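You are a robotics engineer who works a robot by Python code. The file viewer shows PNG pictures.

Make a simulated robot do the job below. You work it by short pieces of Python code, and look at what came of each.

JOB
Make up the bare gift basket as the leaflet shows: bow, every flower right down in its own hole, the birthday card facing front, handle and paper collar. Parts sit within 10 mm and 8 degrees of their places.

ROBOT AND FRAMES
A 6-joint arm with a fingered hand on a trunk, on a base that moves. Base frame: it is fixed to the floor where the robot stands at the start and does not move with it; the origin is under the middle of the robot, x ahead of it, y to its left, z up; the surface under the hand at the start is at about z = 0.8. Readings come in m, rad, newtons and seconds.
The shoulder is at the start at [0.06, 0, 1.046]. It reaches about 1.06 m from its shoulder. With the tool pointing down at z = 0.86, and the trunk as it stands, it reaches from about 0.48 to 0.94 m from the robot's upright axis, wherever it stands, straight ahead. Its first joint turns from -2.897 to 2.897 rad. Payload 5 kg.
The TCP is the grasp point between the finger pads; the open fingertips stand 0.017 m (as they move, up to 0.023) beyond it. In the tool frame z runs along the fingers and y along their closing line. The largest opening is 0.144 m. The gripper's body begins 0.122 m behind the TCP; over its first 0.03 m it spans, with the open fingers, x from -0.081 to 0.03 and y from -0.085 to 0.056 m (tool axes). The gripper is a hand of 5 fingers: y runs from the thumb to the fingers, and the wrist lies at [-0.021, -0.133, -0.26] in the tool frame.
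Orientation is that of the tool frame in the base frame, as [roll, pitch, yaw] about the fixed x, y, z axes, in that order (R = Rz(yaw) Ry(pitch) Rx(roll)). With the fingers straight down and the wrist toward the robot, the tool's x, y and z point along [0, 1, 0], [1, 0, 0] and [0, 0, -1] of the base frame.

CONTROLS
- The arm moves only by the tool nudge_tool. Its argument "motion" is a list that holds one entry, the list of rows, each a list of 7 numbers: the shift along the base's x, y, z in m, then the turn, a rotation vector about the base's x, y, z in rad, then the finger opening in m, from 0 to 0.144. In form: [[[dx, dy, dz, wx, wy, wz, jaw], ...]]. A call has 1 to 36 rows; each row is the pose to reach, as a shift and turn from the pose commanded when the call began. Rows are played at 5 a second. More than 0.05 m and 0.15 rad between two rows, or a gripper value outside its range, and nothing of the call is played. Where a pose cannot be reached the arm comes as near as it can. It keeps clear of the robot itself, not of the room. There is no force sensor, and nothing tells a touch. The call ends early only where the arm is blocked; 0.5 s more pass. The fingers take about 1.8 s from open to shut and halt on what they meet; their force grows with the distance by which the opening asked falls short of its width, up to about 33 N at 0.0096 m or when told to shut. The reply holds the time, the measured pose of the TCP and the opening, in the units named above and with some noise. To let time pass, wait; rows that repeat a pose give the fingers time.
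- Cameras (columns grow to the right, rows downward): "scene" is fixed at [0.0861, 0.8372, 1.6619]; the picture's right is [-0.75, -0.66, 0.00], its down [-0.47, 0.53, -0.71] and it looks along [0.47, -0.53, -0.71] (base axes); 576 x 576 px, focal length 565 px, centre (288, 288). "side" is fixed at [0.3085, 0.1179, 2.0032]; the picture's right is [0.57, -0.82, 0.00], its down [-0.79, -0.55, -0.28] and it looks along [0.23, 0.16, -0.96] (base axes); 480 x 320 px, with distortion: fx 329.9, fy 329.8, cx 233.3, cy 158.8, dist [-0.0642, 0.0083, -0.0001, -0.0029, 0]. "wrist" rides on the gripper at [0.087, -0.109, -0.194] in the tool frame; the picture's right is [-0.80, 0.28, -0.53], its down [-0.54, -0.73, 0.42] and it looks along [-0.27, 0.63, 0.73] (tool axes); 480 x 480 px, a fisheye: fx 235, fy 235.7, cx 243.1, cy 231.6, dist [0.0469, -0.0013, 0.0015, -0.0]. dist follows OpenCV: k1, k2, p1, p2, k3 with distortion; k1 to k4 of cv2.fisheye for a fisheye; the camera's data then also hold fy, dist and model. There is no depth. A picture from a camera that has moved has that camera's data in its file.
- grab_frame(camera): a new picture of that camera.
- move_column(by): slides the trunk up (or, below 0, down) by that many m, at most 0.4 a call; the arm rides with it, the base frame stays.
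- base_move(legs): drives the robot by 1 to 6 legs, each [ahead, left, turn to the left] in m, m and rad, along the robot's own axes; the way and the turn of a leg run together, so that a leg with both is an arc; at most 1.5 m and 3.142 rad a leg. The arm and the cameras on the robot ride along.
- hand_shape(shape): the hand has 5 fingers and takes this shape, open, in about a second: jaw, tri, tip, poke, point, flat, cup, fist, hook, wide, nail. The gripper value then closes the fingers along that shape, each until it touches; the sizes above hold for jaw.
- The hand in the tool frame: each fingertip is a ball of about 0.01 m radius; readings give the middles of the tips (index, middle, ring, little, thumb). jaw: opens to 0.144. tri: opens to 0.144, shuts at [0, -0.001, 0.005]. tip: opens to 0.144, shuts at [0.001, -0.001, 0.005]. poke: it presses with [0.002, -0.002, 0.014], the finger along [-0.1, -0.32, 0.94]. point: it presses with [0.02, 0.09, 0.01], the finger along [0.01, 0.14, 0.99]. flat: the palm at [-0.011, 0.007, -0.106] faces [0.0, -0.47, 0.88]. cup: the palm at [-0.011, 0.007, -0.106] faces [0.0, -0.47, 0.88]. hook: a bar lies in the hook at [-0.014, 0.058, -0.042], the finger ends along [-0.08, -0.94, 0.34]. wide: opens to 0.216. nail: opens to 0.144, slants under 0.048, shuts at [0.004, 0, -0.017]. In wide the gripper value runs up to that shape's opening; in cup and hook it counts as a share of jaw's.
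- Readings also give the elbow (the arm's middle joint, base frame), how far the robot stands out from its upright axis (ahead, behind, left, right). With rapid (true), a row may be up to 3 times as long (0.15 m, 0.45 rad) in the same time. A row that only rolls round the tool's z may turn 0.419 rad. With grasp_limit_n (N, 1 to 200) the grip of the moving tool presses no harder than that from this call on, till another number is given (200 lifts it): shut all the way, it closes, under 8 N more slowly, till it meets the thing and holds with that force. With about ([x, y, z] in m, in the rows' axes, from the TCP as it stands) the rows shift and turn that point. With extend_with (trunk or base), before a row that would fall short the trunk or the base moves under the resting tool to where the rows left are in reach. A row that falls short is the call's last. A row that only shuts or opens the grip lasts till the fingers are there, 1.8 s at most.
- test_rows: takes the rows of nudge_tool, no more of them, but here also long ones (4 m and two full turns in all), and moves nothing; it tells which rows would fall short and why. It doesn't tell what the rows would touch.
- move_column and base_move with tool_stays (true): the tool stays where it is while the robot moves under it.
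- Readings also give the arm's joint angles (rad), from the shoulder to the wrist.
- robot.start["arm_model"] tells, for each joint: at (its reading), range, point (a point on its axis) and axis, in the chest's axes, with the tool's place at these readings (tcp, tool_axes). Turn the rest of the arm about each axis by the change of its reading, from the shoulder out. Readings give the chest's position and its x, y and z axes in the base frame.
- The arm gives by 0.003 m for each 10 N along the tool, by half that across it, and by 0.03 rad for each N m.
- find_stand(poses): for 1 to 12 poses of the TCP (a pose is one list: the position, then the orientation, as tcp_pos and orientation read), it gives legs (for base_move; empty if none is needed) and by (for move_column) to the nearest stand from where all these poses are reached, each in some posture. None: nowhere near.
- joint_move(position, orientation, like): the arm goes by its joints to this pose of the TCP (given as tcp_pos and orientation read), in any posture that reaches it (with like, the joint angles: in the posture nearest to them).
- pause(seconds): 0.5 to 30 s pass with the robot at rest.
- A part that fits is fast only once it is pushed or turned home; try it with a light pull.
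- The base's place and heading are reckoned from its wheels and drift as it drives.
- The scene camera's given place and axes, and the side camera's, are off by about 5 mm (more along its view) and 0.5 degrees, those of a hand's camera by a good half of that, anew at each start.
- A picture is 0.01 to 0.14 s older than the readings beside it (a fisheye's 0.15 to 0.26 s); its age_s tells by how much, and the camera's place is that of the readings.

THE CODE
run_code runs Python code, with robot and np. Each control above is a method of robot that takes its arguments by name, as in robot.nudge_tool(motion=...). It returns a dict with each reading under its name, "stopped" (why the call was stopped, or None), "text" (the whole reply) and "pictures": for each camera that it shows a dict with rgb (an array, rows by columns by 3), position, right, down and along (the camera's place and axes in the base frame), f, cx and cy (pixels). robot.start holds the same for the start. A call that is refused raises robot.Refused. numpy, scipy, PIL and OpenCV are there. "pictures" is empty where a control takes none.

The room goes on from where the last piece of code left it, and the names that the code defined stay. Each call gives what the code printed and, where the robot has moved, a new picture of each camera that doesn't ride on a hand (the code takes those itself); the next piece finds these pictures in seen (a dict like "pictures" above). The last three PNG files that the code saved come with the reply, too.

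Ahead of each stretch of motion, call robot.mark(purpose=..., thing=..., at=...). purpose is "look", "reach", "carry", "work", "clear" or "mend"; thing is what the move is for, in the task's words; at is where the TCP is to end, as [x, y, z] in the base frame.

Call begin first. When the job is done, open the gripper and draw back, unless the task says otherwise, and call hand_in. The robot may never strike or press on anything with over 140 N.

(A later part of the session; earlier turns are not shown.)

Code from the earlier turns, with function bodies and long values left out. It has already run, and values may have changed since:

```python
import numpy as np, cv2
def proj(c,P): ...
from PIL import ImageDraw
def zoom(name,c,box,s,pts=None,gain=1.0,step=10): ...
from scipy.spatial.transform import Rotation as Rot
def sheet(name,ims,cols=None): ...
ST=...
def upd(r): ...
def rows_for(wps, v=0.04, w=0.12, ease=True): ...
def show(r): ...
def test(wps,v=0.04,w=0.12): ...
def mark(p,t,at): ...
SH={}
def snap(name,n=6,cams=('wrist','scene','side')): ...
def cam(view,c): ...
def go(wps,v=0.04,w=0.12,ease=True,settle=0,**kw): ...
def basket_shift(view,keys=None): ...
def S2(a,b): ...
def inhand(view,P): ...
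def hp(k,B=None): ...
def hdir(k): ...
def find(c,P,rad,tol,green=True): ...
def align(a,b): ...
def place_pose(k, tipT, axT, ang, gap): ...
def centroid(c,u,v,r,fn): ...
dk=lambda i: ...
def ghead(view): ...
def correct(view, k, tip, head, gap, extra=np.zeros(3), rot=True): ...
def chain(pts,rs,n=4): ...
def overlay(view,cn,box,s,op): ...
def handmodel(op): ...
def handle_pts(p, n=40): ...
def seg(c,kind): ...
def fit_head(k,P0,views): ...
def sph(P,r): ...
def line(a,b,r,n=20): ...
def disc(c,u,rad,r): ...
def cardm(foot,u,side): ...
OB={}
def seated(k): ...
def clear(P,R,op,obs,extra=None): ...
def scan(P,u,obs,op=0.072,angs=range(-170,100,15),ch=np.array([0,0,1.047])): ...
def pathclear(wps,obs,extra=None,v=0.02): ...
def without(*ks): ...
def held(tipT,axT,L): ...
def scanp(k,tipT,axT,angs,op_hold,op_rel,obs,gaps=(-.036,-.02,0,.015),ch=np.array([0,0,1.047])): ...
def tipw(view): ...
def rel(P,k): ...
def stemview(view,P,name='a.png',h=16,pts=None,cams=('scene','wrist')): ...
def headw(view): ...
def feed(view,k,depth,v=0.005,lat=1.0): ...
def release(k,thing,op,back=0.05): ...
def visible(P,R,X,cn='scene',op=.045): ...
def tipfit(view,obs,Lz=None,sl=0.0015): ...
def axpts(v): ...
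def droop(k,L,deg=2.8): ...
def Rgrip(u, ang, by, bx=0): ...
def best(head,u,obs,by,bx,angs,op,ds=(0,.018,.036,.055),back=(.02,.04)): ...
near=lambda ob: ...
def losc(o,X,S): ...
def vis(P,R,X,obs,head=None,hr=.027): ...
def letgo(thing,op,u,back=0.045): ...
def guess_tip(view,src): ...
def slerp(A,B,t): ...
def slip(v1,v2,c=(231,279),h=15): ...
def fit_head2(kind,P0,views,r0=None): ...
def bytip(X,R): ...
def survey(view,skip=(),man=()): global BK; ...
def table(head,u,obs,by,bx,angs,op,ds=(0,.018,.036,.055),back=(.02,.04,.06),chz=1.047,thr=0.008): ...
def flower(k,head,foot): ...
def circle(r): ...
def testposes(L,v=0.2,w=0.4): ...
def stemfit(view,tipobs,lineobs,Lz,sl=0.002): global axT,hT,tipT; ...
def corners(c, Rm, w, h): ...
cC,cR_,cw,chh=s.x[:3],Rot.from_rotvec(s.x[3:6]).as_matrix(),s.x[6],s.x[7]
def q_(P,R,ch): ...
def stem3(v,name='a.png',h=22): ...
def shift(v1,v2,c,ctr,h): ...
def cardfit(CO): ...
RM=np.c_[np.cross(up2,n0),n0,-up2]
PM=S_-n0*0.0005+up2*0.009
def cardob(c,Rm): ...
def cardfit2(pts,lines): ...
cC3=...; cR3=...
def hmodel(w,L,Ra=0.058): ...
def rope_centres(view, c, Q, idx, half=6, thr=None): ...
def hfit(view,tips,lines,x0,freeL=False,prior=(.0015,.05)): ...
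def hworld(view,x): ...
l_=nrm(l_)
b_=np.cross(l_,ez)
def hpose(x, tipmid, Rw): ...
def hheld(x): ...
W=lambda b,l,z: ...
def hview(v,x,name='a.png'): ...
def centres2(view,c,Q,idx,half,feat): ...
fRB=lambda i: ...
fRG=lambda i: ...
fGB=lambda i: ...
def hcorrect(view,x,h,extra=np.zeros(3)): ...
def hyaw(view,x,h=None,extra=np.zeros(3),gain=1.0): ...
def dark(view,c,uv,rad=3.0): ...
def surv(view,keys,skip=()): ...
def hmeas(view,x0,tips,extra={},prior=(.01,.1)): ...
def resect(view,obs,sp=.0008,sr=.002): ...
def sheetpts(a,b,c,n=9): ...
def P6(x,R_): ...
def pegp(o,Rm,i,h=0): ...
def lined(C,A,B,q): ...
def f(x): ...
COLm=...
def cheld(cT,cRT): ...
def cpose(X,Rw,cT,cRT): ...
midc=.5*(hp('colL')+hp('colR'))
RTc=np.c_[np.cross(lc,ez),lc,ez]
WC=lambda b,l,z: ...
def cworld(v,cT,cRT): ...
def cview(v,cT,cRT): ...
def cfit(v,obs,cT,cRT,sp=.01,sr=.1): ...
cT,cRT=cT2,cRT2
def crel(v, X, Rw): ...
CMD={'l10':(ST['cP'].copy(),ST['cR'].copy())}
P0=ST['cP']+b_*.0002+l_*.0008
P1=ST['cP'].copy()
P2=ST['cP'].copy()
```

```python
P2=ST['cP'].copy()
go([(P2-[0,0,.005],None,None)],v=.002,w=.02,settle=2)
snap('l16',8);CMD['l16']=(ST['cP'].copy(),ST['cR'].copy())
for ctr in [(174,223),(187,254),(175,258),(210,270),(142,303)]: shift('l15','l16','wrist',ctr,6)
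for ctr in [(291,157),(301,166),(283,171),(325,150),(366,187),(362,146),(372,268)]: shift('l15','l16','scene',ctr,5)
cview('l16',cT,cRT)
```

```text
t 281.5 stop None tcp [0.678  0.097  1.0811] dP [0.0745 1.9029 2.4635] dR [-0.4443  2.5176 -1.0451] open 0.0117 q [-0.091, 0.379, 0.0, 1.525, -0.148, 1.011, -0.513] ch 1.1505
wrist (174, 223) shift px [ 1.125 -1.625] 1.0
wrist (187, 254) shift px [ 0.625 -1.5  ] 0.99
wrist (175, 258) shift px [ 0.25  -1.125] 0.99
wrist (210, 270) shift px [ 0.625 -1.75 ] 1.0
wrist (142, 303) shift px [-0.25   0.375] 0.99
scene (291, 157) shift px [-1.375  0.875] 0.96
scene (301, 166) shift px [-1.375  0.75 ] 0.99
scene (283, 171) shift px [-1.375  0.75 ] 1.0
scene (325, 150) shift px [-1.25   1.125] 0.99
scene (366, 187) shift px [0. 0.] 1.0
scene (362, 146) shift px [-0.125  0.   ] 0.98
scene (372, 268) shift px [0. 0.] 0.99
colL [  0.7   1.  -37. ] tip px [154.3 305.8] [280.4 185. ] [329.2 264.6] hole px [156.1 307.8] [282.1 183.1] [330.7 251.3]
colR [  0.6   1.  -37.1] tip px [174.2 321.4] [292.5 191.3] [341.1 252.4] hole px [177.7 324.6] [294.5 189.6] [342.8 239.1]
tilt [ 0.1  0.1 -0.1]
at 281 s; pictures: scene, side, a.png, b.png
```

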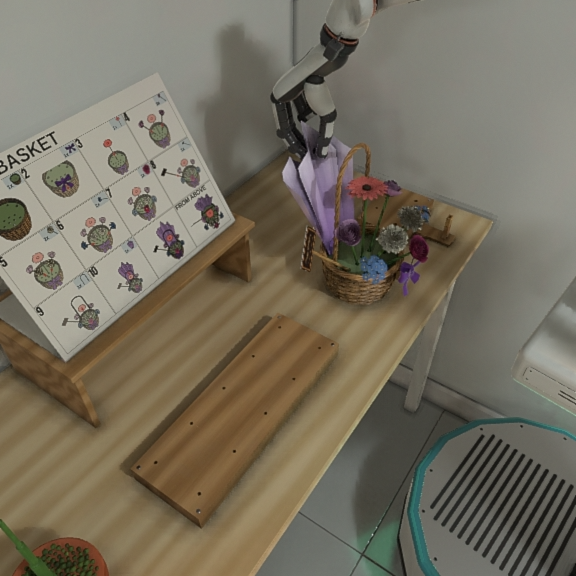

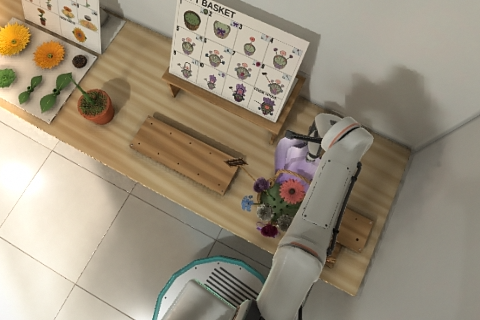

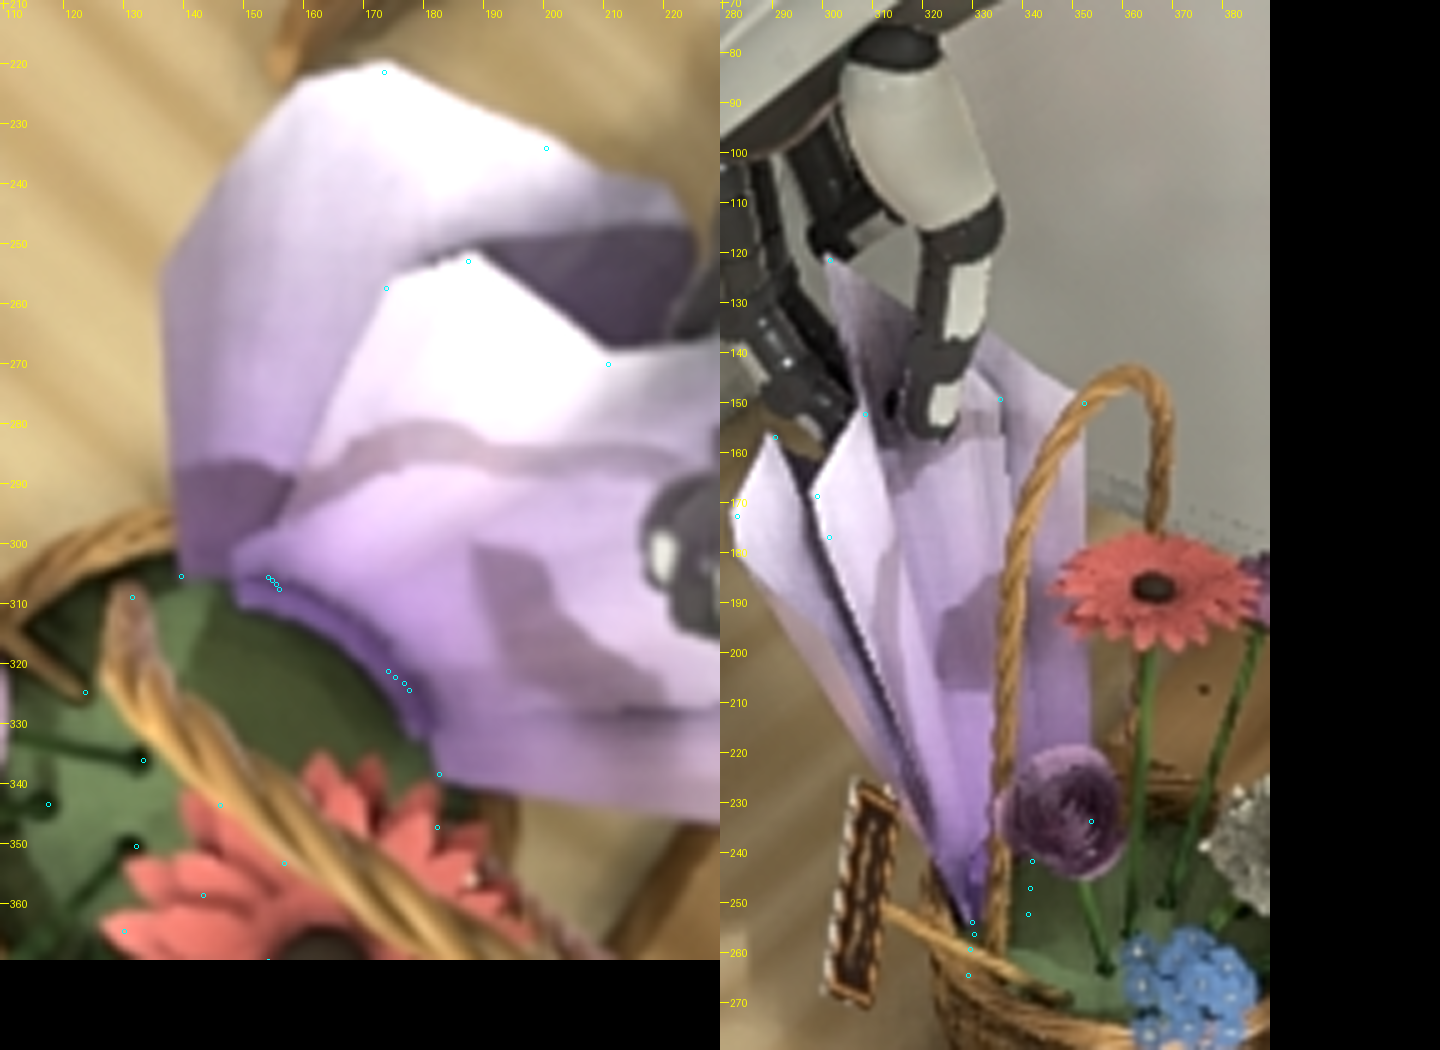

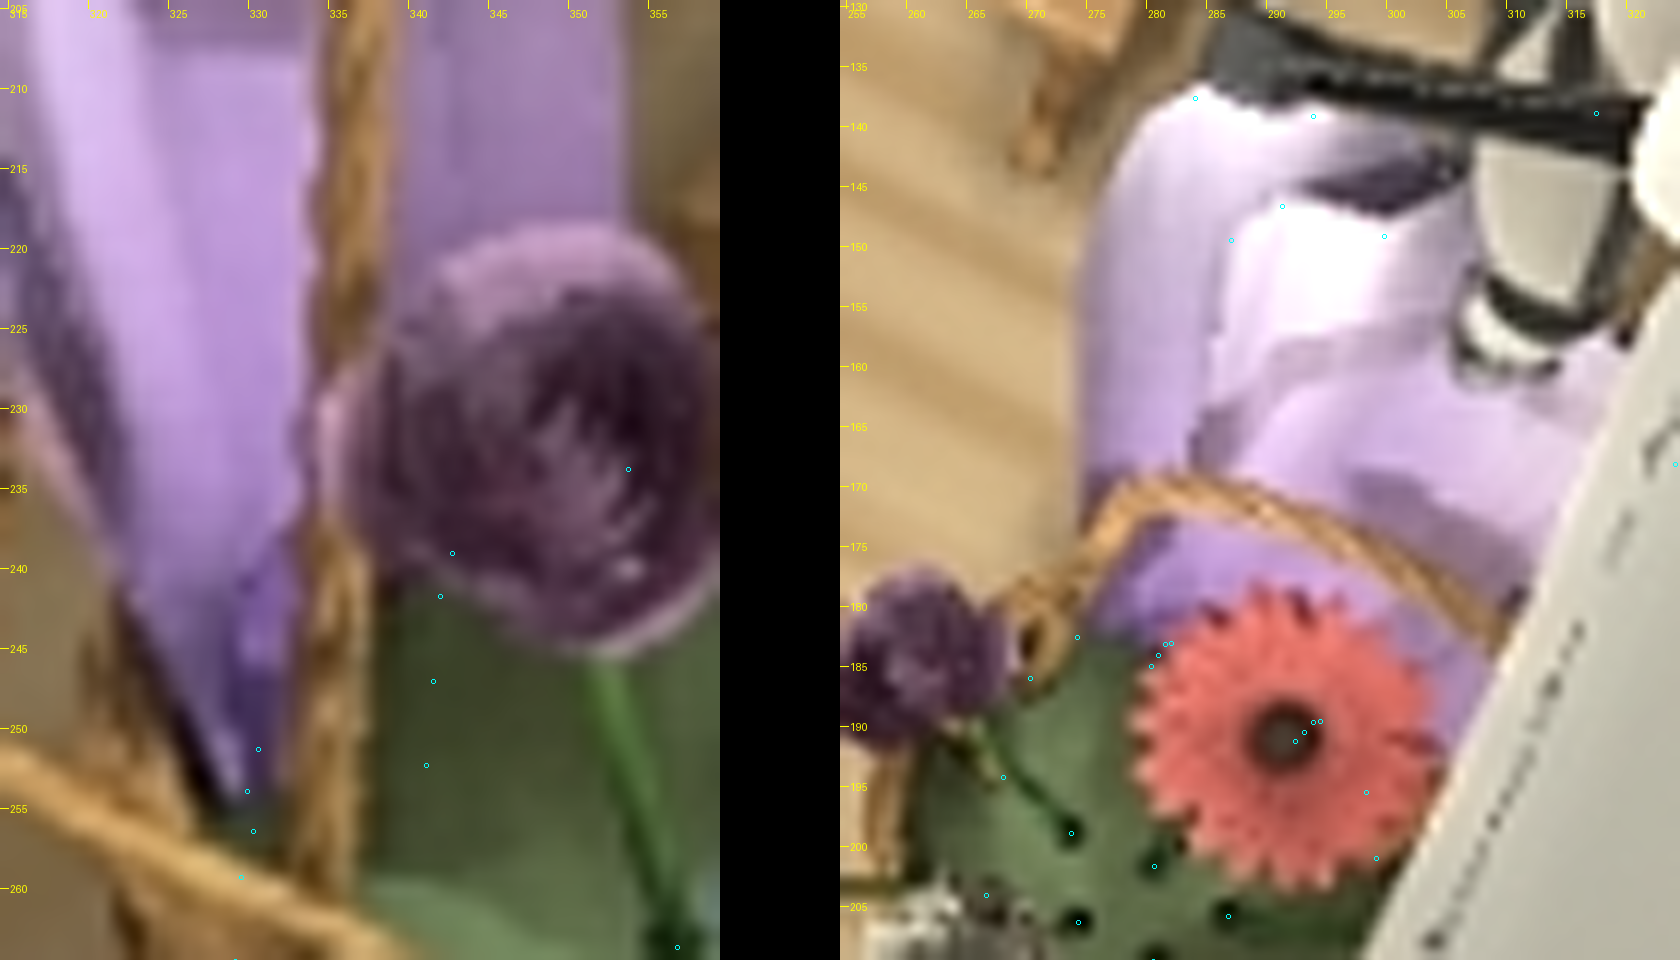

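```python
print('PM',PM,'RM',RM);print('cC3',cC3,cR3,cw,chh)
print([k for k in SH])
ims=[zoom(None,cam('l16','scene'),(290,218,330,278),14,None,1.5,5),zoom(None,cam('l16','side'),(220,148,260,178),20,None,1.4,5)];sheet('a.png',ims)
print(proj(cam('l16','wrist'),cC3))
```

```text
PM [0.5423 0.2744 1.0277] RM [[-0.0625  0.998   0.0103]
 [ 0.7233  0.0524 -0.6885]
 [-0.6877 -0.0356 -0.7252]]
cC3 [0.5384 0.2666 1.0238] [[ 0.9942 -0.1065 -0.0147]
 [ 0.0881  0.7289  0.6789]
 [-0.0616 -0.6763  0.7341]] 0.07244686377793569 0.03535987042947121
['0', 'bow1', 'bow2', 'bow3', 'bow4', 'bow5', 'bow6', 'bow6b', 'bow7', 'bow8', 'g1', 'g2', 'g3', 'g4', 'g5', 'g6', 'g7', 'g8', 'p1', 'p2', 'p3', 'p4', 'p5', 'p6', 'p7', 'q1', 'q2', 'q3', 'q4', 'q5', 'c1', 'c2', 'c3', 'c4', 'c5', 'c6', 'c7', 'd1', 'd2', 'd3', 'd4', 'd5', 'd6', 'b0', 'b1', 'b2', 'b3', 'b4', 'b5', 'b6', 'b7', 'b8', 'c8', 'r1', 'r2', 'r3', 'r4', 'r5', 'r6', 'r7', 'r8', 'r9', 'r10', 'k1', 'k2', 'k3', 'k4', 'k5', 'k6', 'k7', 'h1', 'm1', 'm2', 'm3', 'h2', 'h3', 'h4', 'h5', 'h6', 'h7', 'h8', 'h9', 'h10', 'h11', 'h12', 'h13', 'h14', 'l1', 'l2', 'l3', 'l4', 'l5', 'l6', 'l7', 'l8', 'l9', 'l10', 'l11', 'l12', 'l13', 'l14', 'l15', 'l16']
[ 33.0439 254.8074]
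at 281 s; pictures: a.png
```

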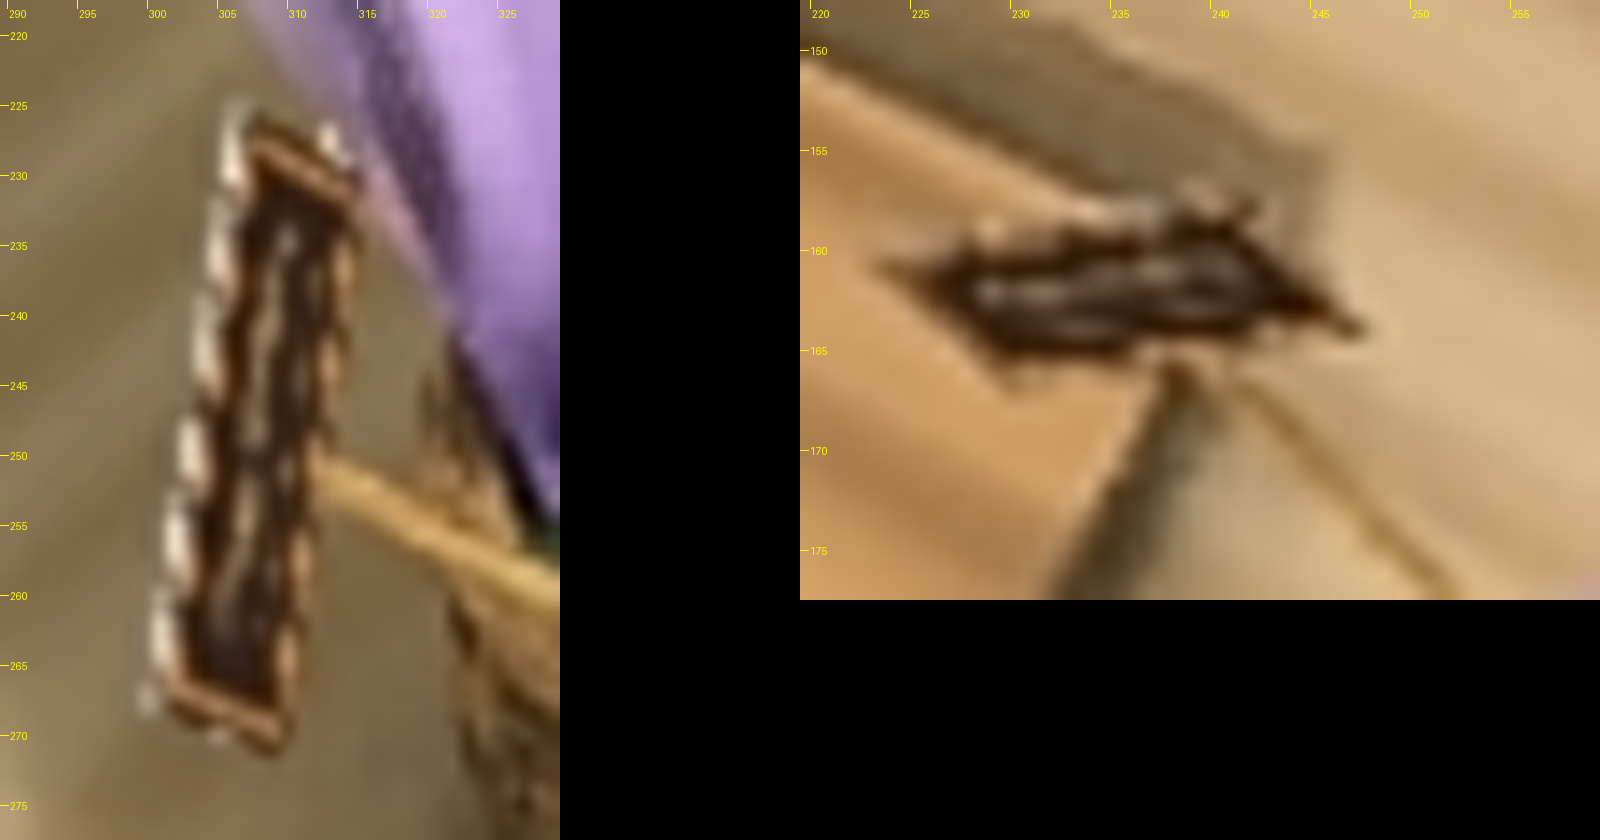

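```python
cC4,cR4=cardfit({('l16','scene'):[(300.8,267.5),(307,225.5),(315.3,230),(309.5,271.5)],('l16','side'):[(223.5,160.5),(241.5,157.5),(247.5,164),(230,166.8)]})
vs=['k6','k7','h1','m1','m2','m3','h2','h3','h5','h7','h8','h9','h10','h11','h12','h13','h14','l1','l5','l9','l11','l13','l14','l16']
ims=[]
for v in vs:
    im=zoom(None,cam(v,'scene'),(290,215,330,280),6,None,1.5,10);ImageDraw.Draw(im).text((100,370),v+' t=%.0f'%SH[v]['r'].get('time',0),fill=(255,255,255));ims.append(im)
sheet('a.png',ims,8)
print(SH['l16']['r'].keys())
```

```text
centre [0.5413 0.2663 1.0216] dist 0.1984 lean 43.4 off axis 4.4 normal [ 0.919   0.2863 -0.271 ] roll 18.5 res [-0.1  0.2 -0.1 -0.2  0.3  0.3  0.1 -0.1 -0.3 -0.2  0.1 -0.1  0.5  0.1 -0.3 -0.  -0.1  0.1]
dict_keys(['stopped', 'text', 'clock', 'tcp_pos', 'orientation', 'opening', 'shape', 'fingertips', 'joint angles', 'elbow', "joints allow a turn about the tool's z of", 'trunk travel left (down, up)', 'robot x, y, heading', 'stands out', 'chest position', 'chest axes'])
at 281 s; pictures: a.png
```

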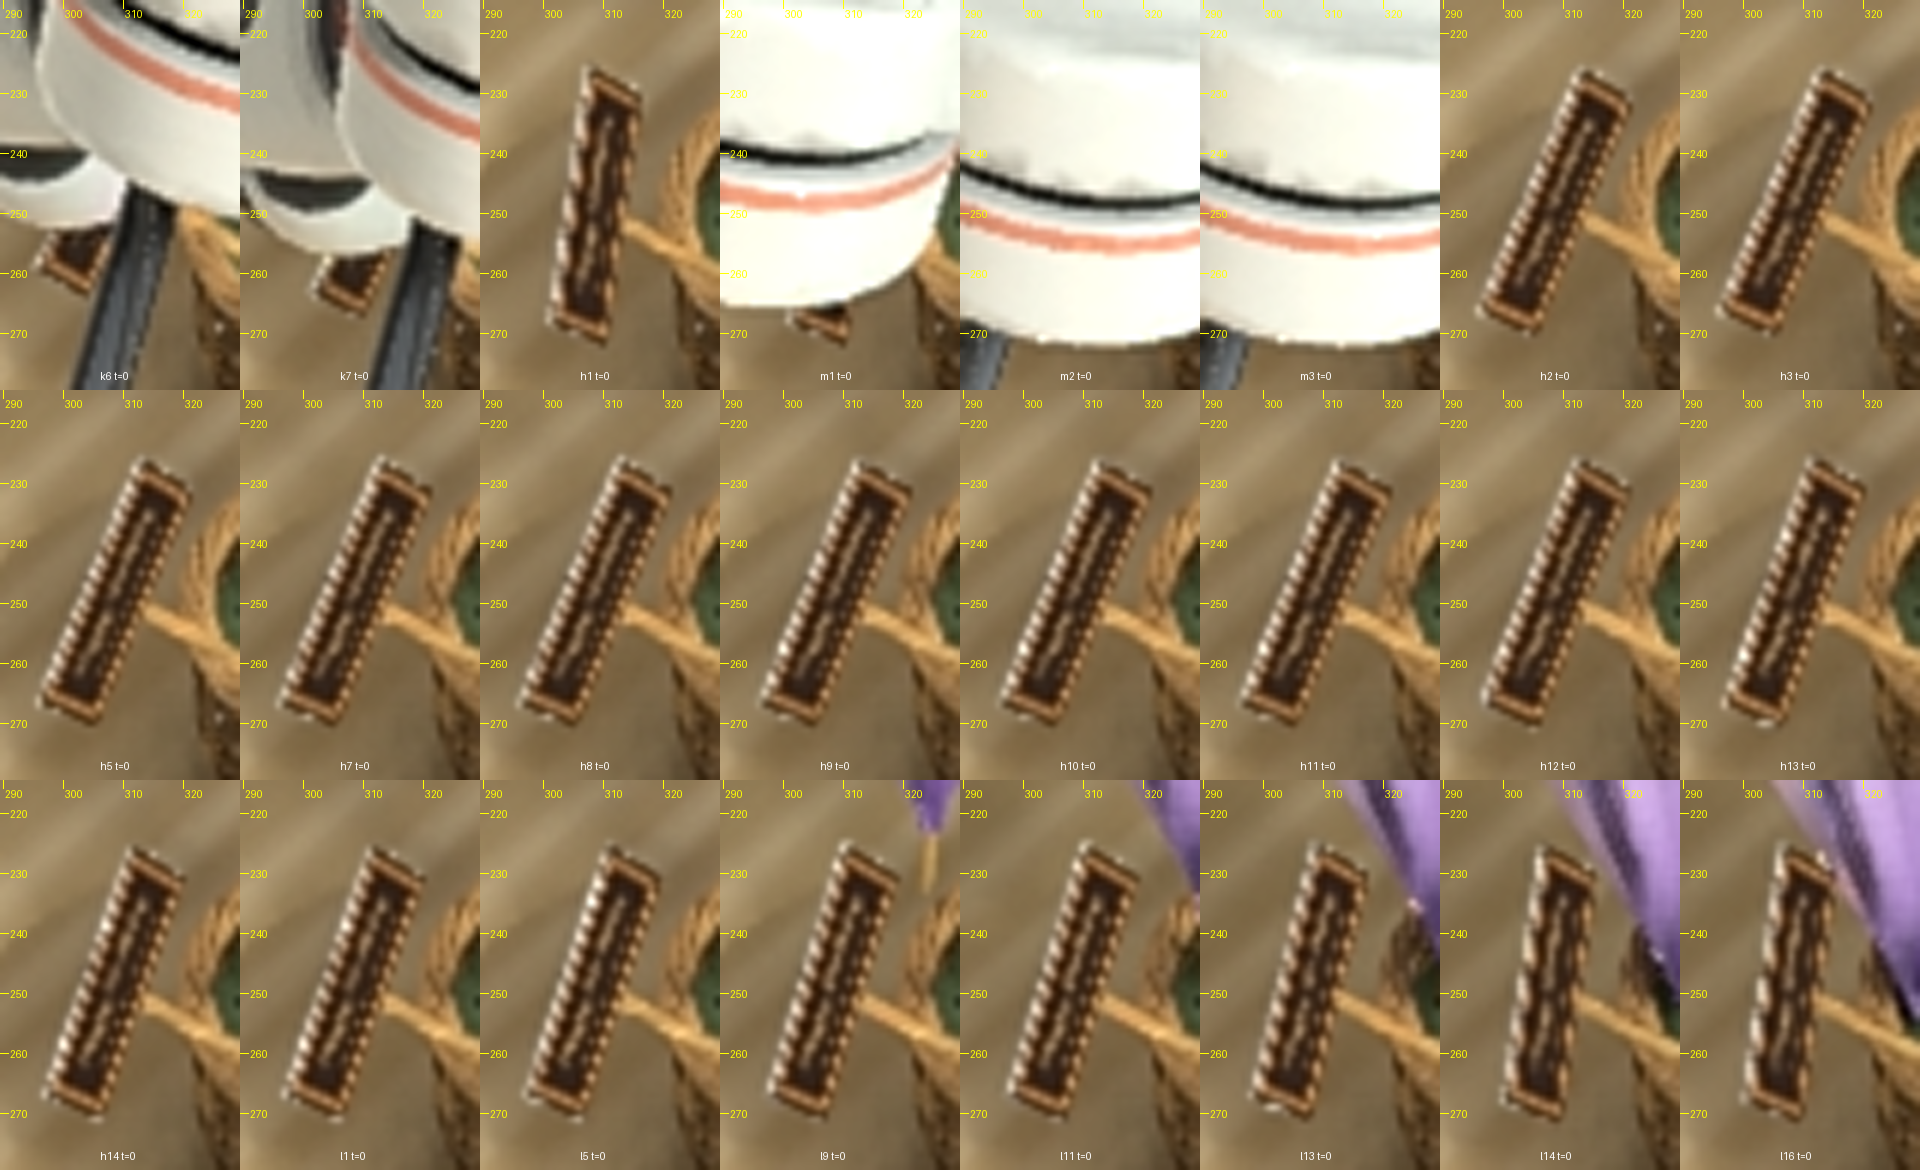

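```python
def linepos(v,c,axis,fix,lo,hi,sign=1):
    g=SH[v][c]['rgb'].astype(float);g=g[...,0] if sign>0 else -(g[...,2]+g[...,1])
    s=g[lo:hi,fix] if axis=='y' else g[fix,lo:hi]
    bg=np.linspace(s[:2].mean(),s[-2:].mean(),len(s));w=np.clip(s-bg,0,None);w=np.clip(w-w.max()*.25,0,None);return (w*np.arange(lo,hi)).sum()/w.sum()
import io,contextlib
for v in ['h1','h2','h3','h5','h7','h8','h9','h10','h11','h12','h13','h14','l1','l5','l9','l11','l13','l14','l15','l16']:
    sc=np.mean([linepos(v,'scene','y',x,247,260) for x in(315,316,317)])
    sd=np.mean([linepos(v,'side','x',y,240+y-170,251+y-170,-1) for y in(169,170,171,172)])
    with contextlib.redirect_stdout(io.StringIO()): 
        d=shift('l16',v,'scene',(352,287),12)
    print(v,'t %.0f'%SH[v]['r']['clock'],'scene y %.2f'%sc,'side x %.2f'%sd,'basket',d)
ims=[zoom(None,cam(v,'side'),(215,148,280,200),7,None,1.3,10) for v in('h1','h2','h3','l1','l9','l16')];sheet('a.png',ims,3)
ims=[]
for v in('m1','m2','m3'):
    C=cam(v,'wrist');u=proj(C,cC3).round().astype(int);ims.append(zoom(None,C,(u[0]-65,u[1]-65,u[0]+65,u[1]+65),5,list(corners(cC3,cR3,cw,chh)),1.4,10));print(v,SH[v]['P'],SH[v]['r']['opening'],SH[v]['r']['shape'],SH[v]['r']['clock'])
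sheet('b.png',ims)
```

```text
h1 t 213 scene y 252.95 side x 244.97 basket [0.375 0.   ]
h2 t 230 scene y 252.18 side x 245.00 basket [0.375 0.   ]
h3 t 232 scene y 252.17 side x 244.91 basket [0.375 0.   ]
h5 t 234 scene y 252.27 side x 245.06 basket [0.375 0.   ]
h7 t 240 scene y 252.29 side x 244.82 basket [0. 0.]
h8 t 240 scene y 252.28 side x 244.85 basket [0. 0.]
h9 t 244 scene y 252.51 side x 244.92 basket [0. 0.]
h10 t 247 scene y 252.51 side x 244.91 basket [0. 0.]
h11 t 248 scene y 252.51 side x 244.92 basket [0. 0.]
h12 t 250 scene y 252.28 side x 244.88 basket [0. 0.]
h13 t 252 scene y 252.31 side x 245.17 basket [0. 0.]
h14 t 255 scene y 252.40 side x 245.17 basket [0. 0.]
l1 t 258 scene y 252.40 side x 245.11 basket [0. 0.]
l5 t 264 scene y 252.40 side x 245.13 basket [0. 0.]
l9 t 273 scene y 252.78 side x 245.40 basket [0. 0.]
l11 t 275 scene y 252.78 side x 245.38 basket [0. 0.]
l13 t 277 scene y 252.67 side x 245.40 basket [0. 0.]
l14 t 279 scene y 252.92 side x 245.39 basket [0. 0.]
l15 t 280 scene y 253.00 side x 245.23 basket [0. 0.]
l16 t 282 scene y 252.96 side x 245.36 basket [0. 0.]
m1 [0.5424 0.3022 1.0569] 0.0354 tri 217.3
m2 [0.5428 0.2734 1.028 ] 0.0001 tri 220.5
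m3 [0.5429 0.2733 1.0279] 0.0261 tri 223.4
at 281 s; pictures: a.png, b.png
```

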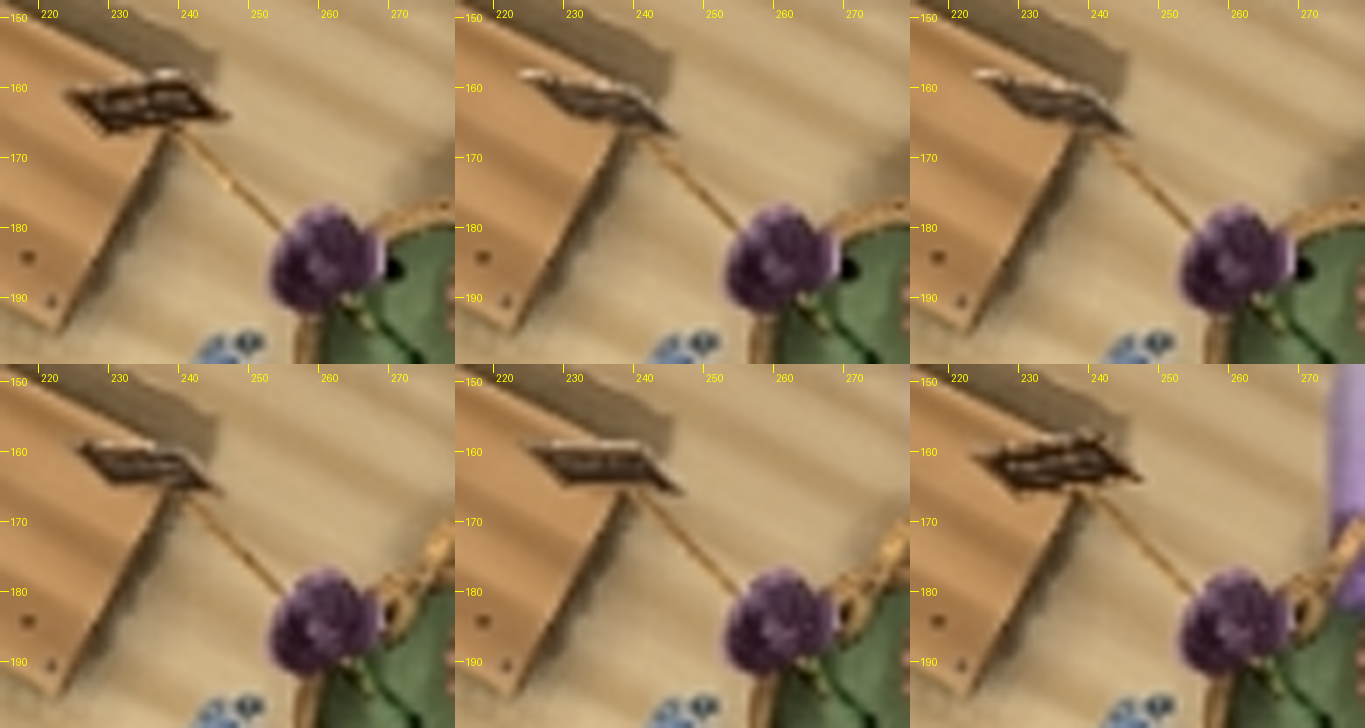

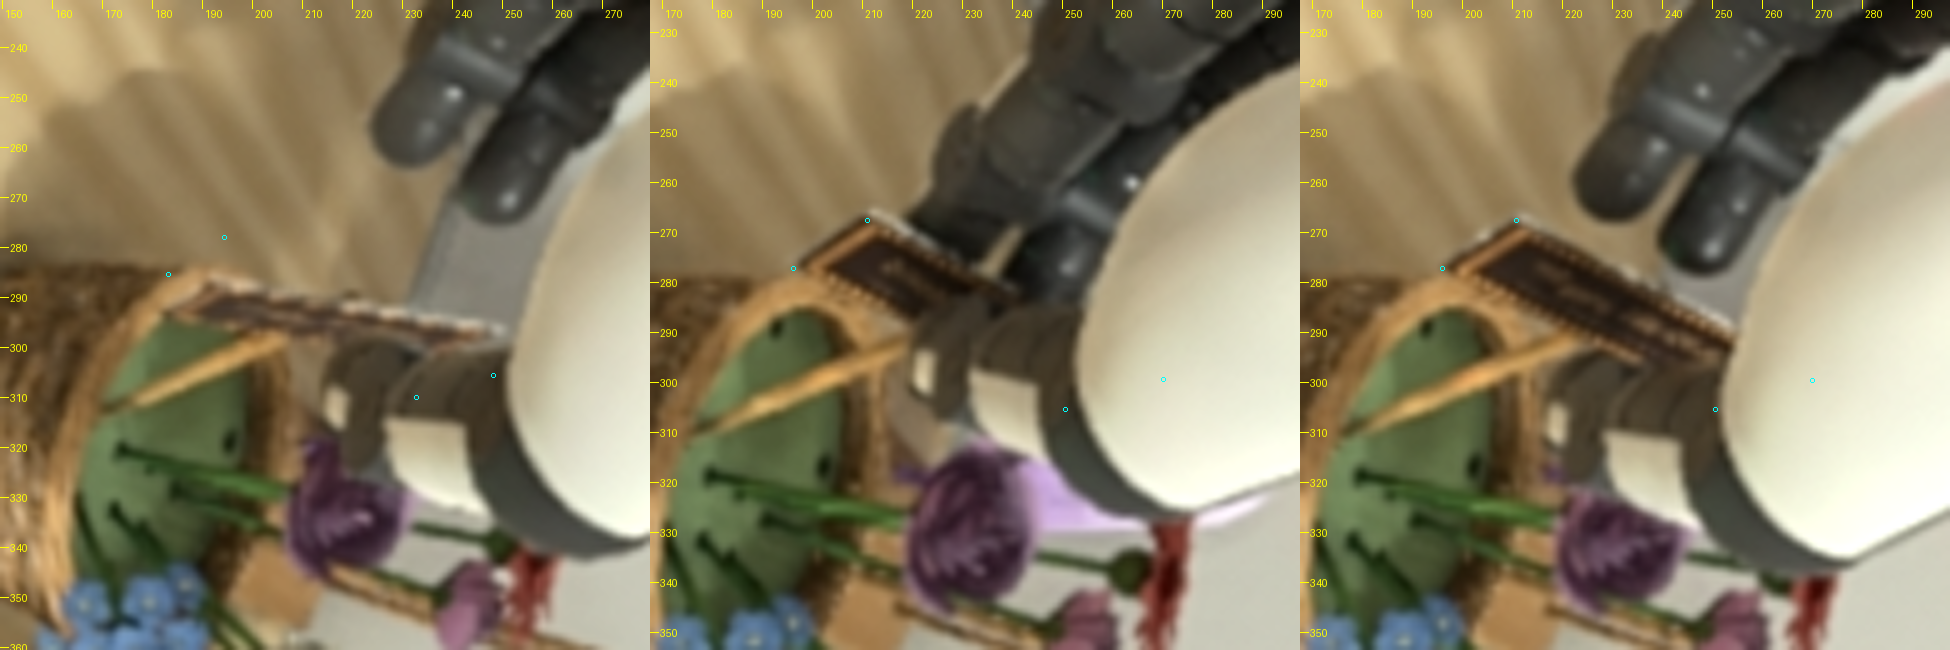

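```python
oc=WC(.060,0,midc[2]-.035);Rc_=Rot.from_rotvec(l_*np.radians(.7)).as_matrix()@RTc
OB['collar']=np.c_[oc+COLm[:,:3]@Rc_.T,COLm[:,3]]
R=ST['cR'];P=ST['cP'];print(R,P,ST['r']['joint angles'],SH['m2']['r']['joint angles'],SH['m2']['r']['chest position'],ST['r']['chest position'])
for op in(.03,.04,.05,.06,.07):
    print(op,[ (round(clear(P-R[:,2]*d,R,op,{'collar':OB['collar']})[0]*1000),round(clear(P-R[:,2]*d,R,op,{k:v for k,v in OB.items() if k!='collar'})[0]*1000)) for d in(0,.02,.04,.06,.08,.10)])
PM2=PM+RM[:,1]*.0008
A1=P-R[:,2]*.095
Ap=PM2-RM[:,2]*.06
mid=np.array([.62,.22,1.19])
j0=ST['jaw'];ST['jaw']=.05
wps=[(A1,R,.05),(mid,slerp(R,RM,.55),.045),(Ap,RM,.04),(PM2,RM,.036)]
test(wps,v=.035,w=.1)
pathclear(wps,{k:v for k,v in OB.items() if k not in('card','collar')})
rows,out=rows_for(wps,.035,.1);print([round(clear(p,r_,j,{'collar':OB['collar']})[0]*1000) for p,r_,j in out]);print([round(clear(p,r_,j,{'c':OB['card']})[0]*1000) for p,r_,j in out])
ST['jaw']=j0
```

```text
[[-0.2737  0.9279 -0.2531]
 [ 0.9616  0.2699 -0.0502]
 [ 0.0217 -0.2571 -0.9661]] [0.6779 0.0951 1.0786] [-0.091, 0.379, 0.0, 1.525, -0.148, 1.011, -0.513] [-0.888, 0.349, 0.0, 1.595, -1.442, 1.637, 0.36] [-0.0013, 0.0028, 1.0319] [-0.0007, 0.0007, 1.1505]
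0.03 [(6, 40), (8, 46), (8, 55), (6, 68), (12, 81), (29, 95)]
0.04 [(10, 37), (12, 42), (12, 52), (10, 65), (15, 78), (31, 92)]
0.05 [(14, 33), (16, 38), (17, 48), (15, 61), (19, 74), (33, 89)]
0.06 [(14, 28), (19, 34), (21, 45), (19, 58), (23, 71), (36, 86)]
0.07 [(14, 24), (22, 30), (26, 41), (24, 54), (28, 67), (39, 83)]
15 every row is in reach
fingertips at the last pose, as now bent (base frame): [[0.555, 0.282, 1.018], [0.547, 0.262, 1.032], [0.537, 0.313, 1.12], [0.536, 0.305, 1.137], [0.523, 0.272, 1.025]]
min clearance 0.0374 handle at 0 / 24 [0.6829 0.0961 1.0977]
[15, 16, 20, 28, 46, 72, 87, 97, 95, 101, 114, 131, 130, 115, 108]
[178, 196, 212, 202, 178, 156, 139, 117, 87, 60, 43, 39, 23, 10, 10]
at 281 s; pictures: scene, side
```

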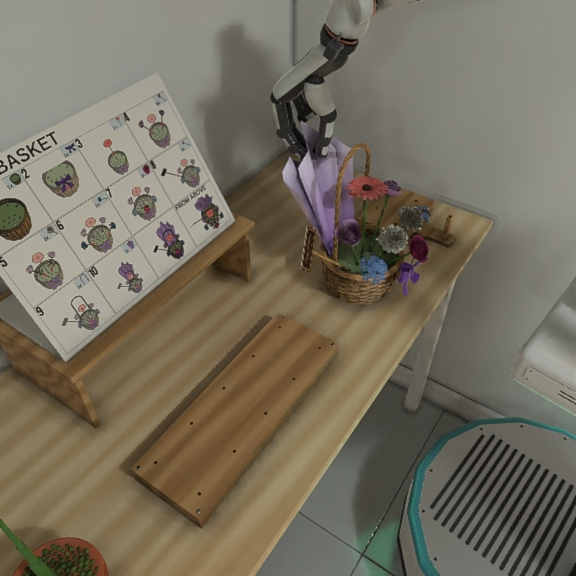

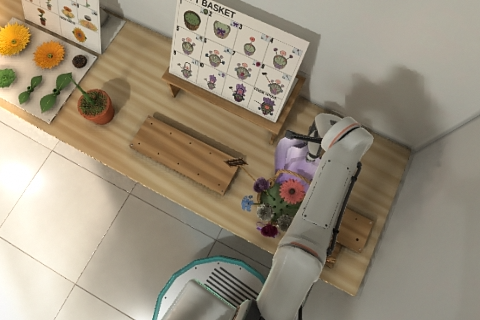

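```python
P=ST['cP'].copy();R=ST['cR'].copy()
mark('clear','paper collar',P-R[:,2]*.095)
rows=[[0,0,.002,0,0,0,.016],[0,0,.003,0,0,0,.03],[0,0,.003,0,0,0,.052]]
r=robot.nudge_tool(motion=[rows]);upd(r);ST['cP']=P+[0,0,.003];ST['jaw']=.052;show(r)
snap('l17',8)
for ctr in [(291,157),(301,166),(283,171),(366,187),(362,146),(372,268)]: shift('l16','l17','scene',ctr,5)
sheet('a.png',[zoom(None,cam('l17','wrist'),(110,190,300,380),5,None,1.3,10),zoom(None,cam('l17','scene'),(270,90,420,300),5,None,1.4,10)])
```

```text
t 283.5 stop None tcp [0.6754 0.0958 1.081 ] dP [-2.5255  0.7029 -0.6365] dR [-0.9907  4.441  -1.0013] open 0.053 q [-0.091, 0.377, 0.0, 1.527, -0.15, 1.012, -0.513] ch 1.1505
scene (291, 157) shift px [-3.75   0.125] 0.92
scene (301, 166) shift px [-3.5   -0.375] 0.99
scene (283, 171) shift px [-3.375 -0.125] 0.99
scene (366, 187) shift px [0. 0.] 1.0
scene (362, 146) shift px [0. 0.] 0.99
scene (372, 268) shift px [0. 0.] 0.98
at 284 s; pictures: scene, side, a.png
```

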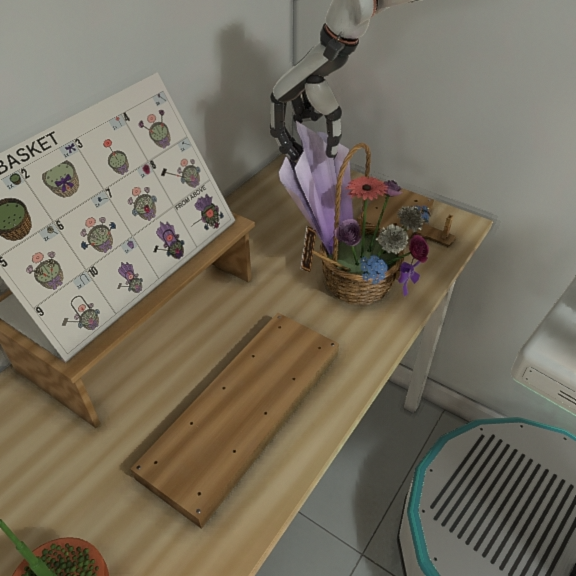

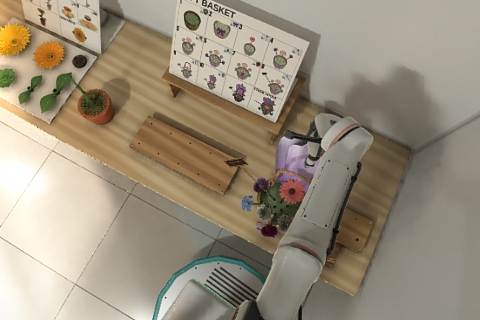

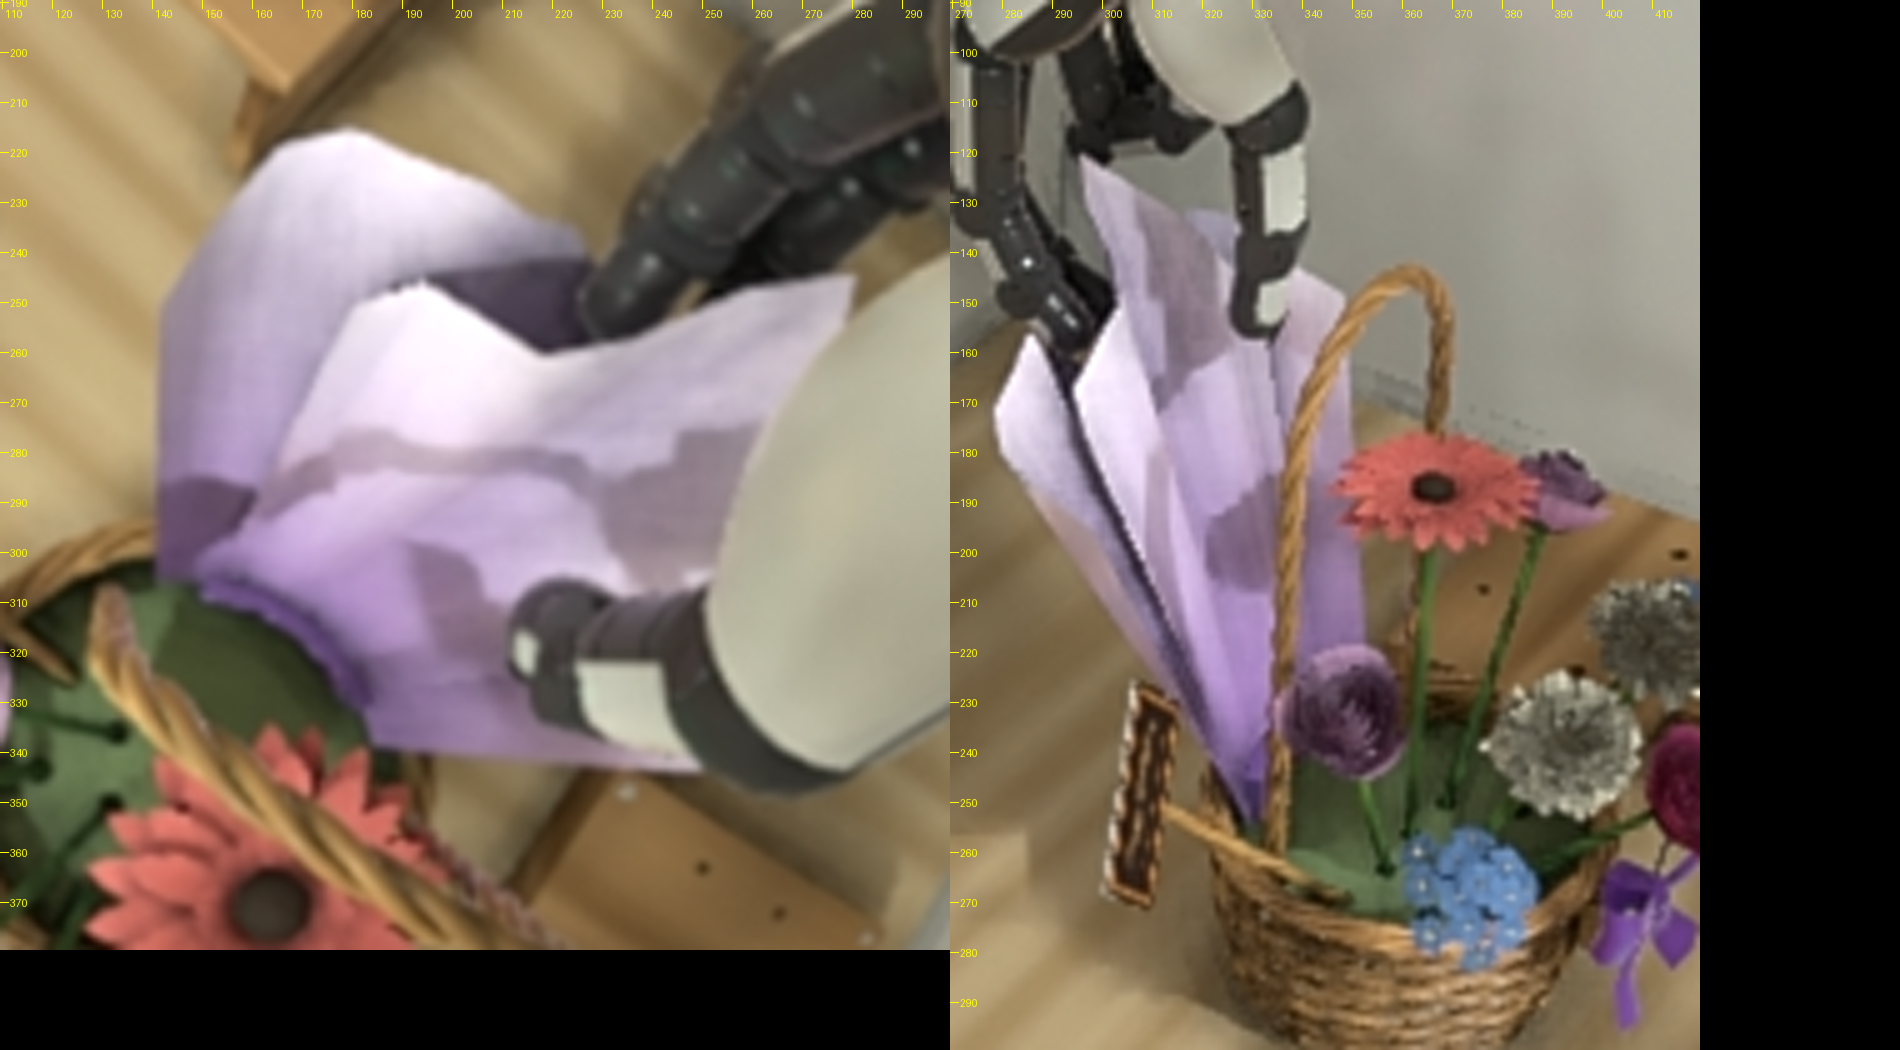

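```python
P=ST['cP'].copy();R=ST['cR'].copy()
A0=P-R[:,2]*.03+b_*.003;A1=P-R[:,2]*.095+b_*.004
go([(A0,R,.052),(A1,R,.052)],v=.025,w=.1,ease=False)
snap('l18',8)
for ctr in [(287,157),(297,166),(280,171),(366,187),(362,146),(372,268)]: shift('l17','l18','scene',ctr,5)
sheet('a.png',[zoom(None,cam('l18','wrist'),(110,210,300,400),5,None,1.3,10),zoom(None,cam('l18','scene'),(270,90,420,300),5,None,1.4,10)])
```

```text
t 284.8 stop None tcp [0.7043 0.1018 1.1751] dP [-1.6429  1.5077  1.6794] dR [-0.9907  4.441  -1.0013] open 0.0535 q [-0.094, 0.431, 0.0, 1.22, -0.269, 1.314, -0.574] ch 1.1504
scene (287, 157) shift px [0. 0.] 0.92
scene (297, 166) shift px [0.    0.125] 1.0
scene (280, 171) shift px [0. 0.] 1.0
scene (366, 187) shift px [0. 0.] 1.0
scene (362, 146) shift px [0. 0.] 1.0
scene (372, 268) shift px [0. 0.] 1.0
at 285 s; pictures: scene, side, a.png
```

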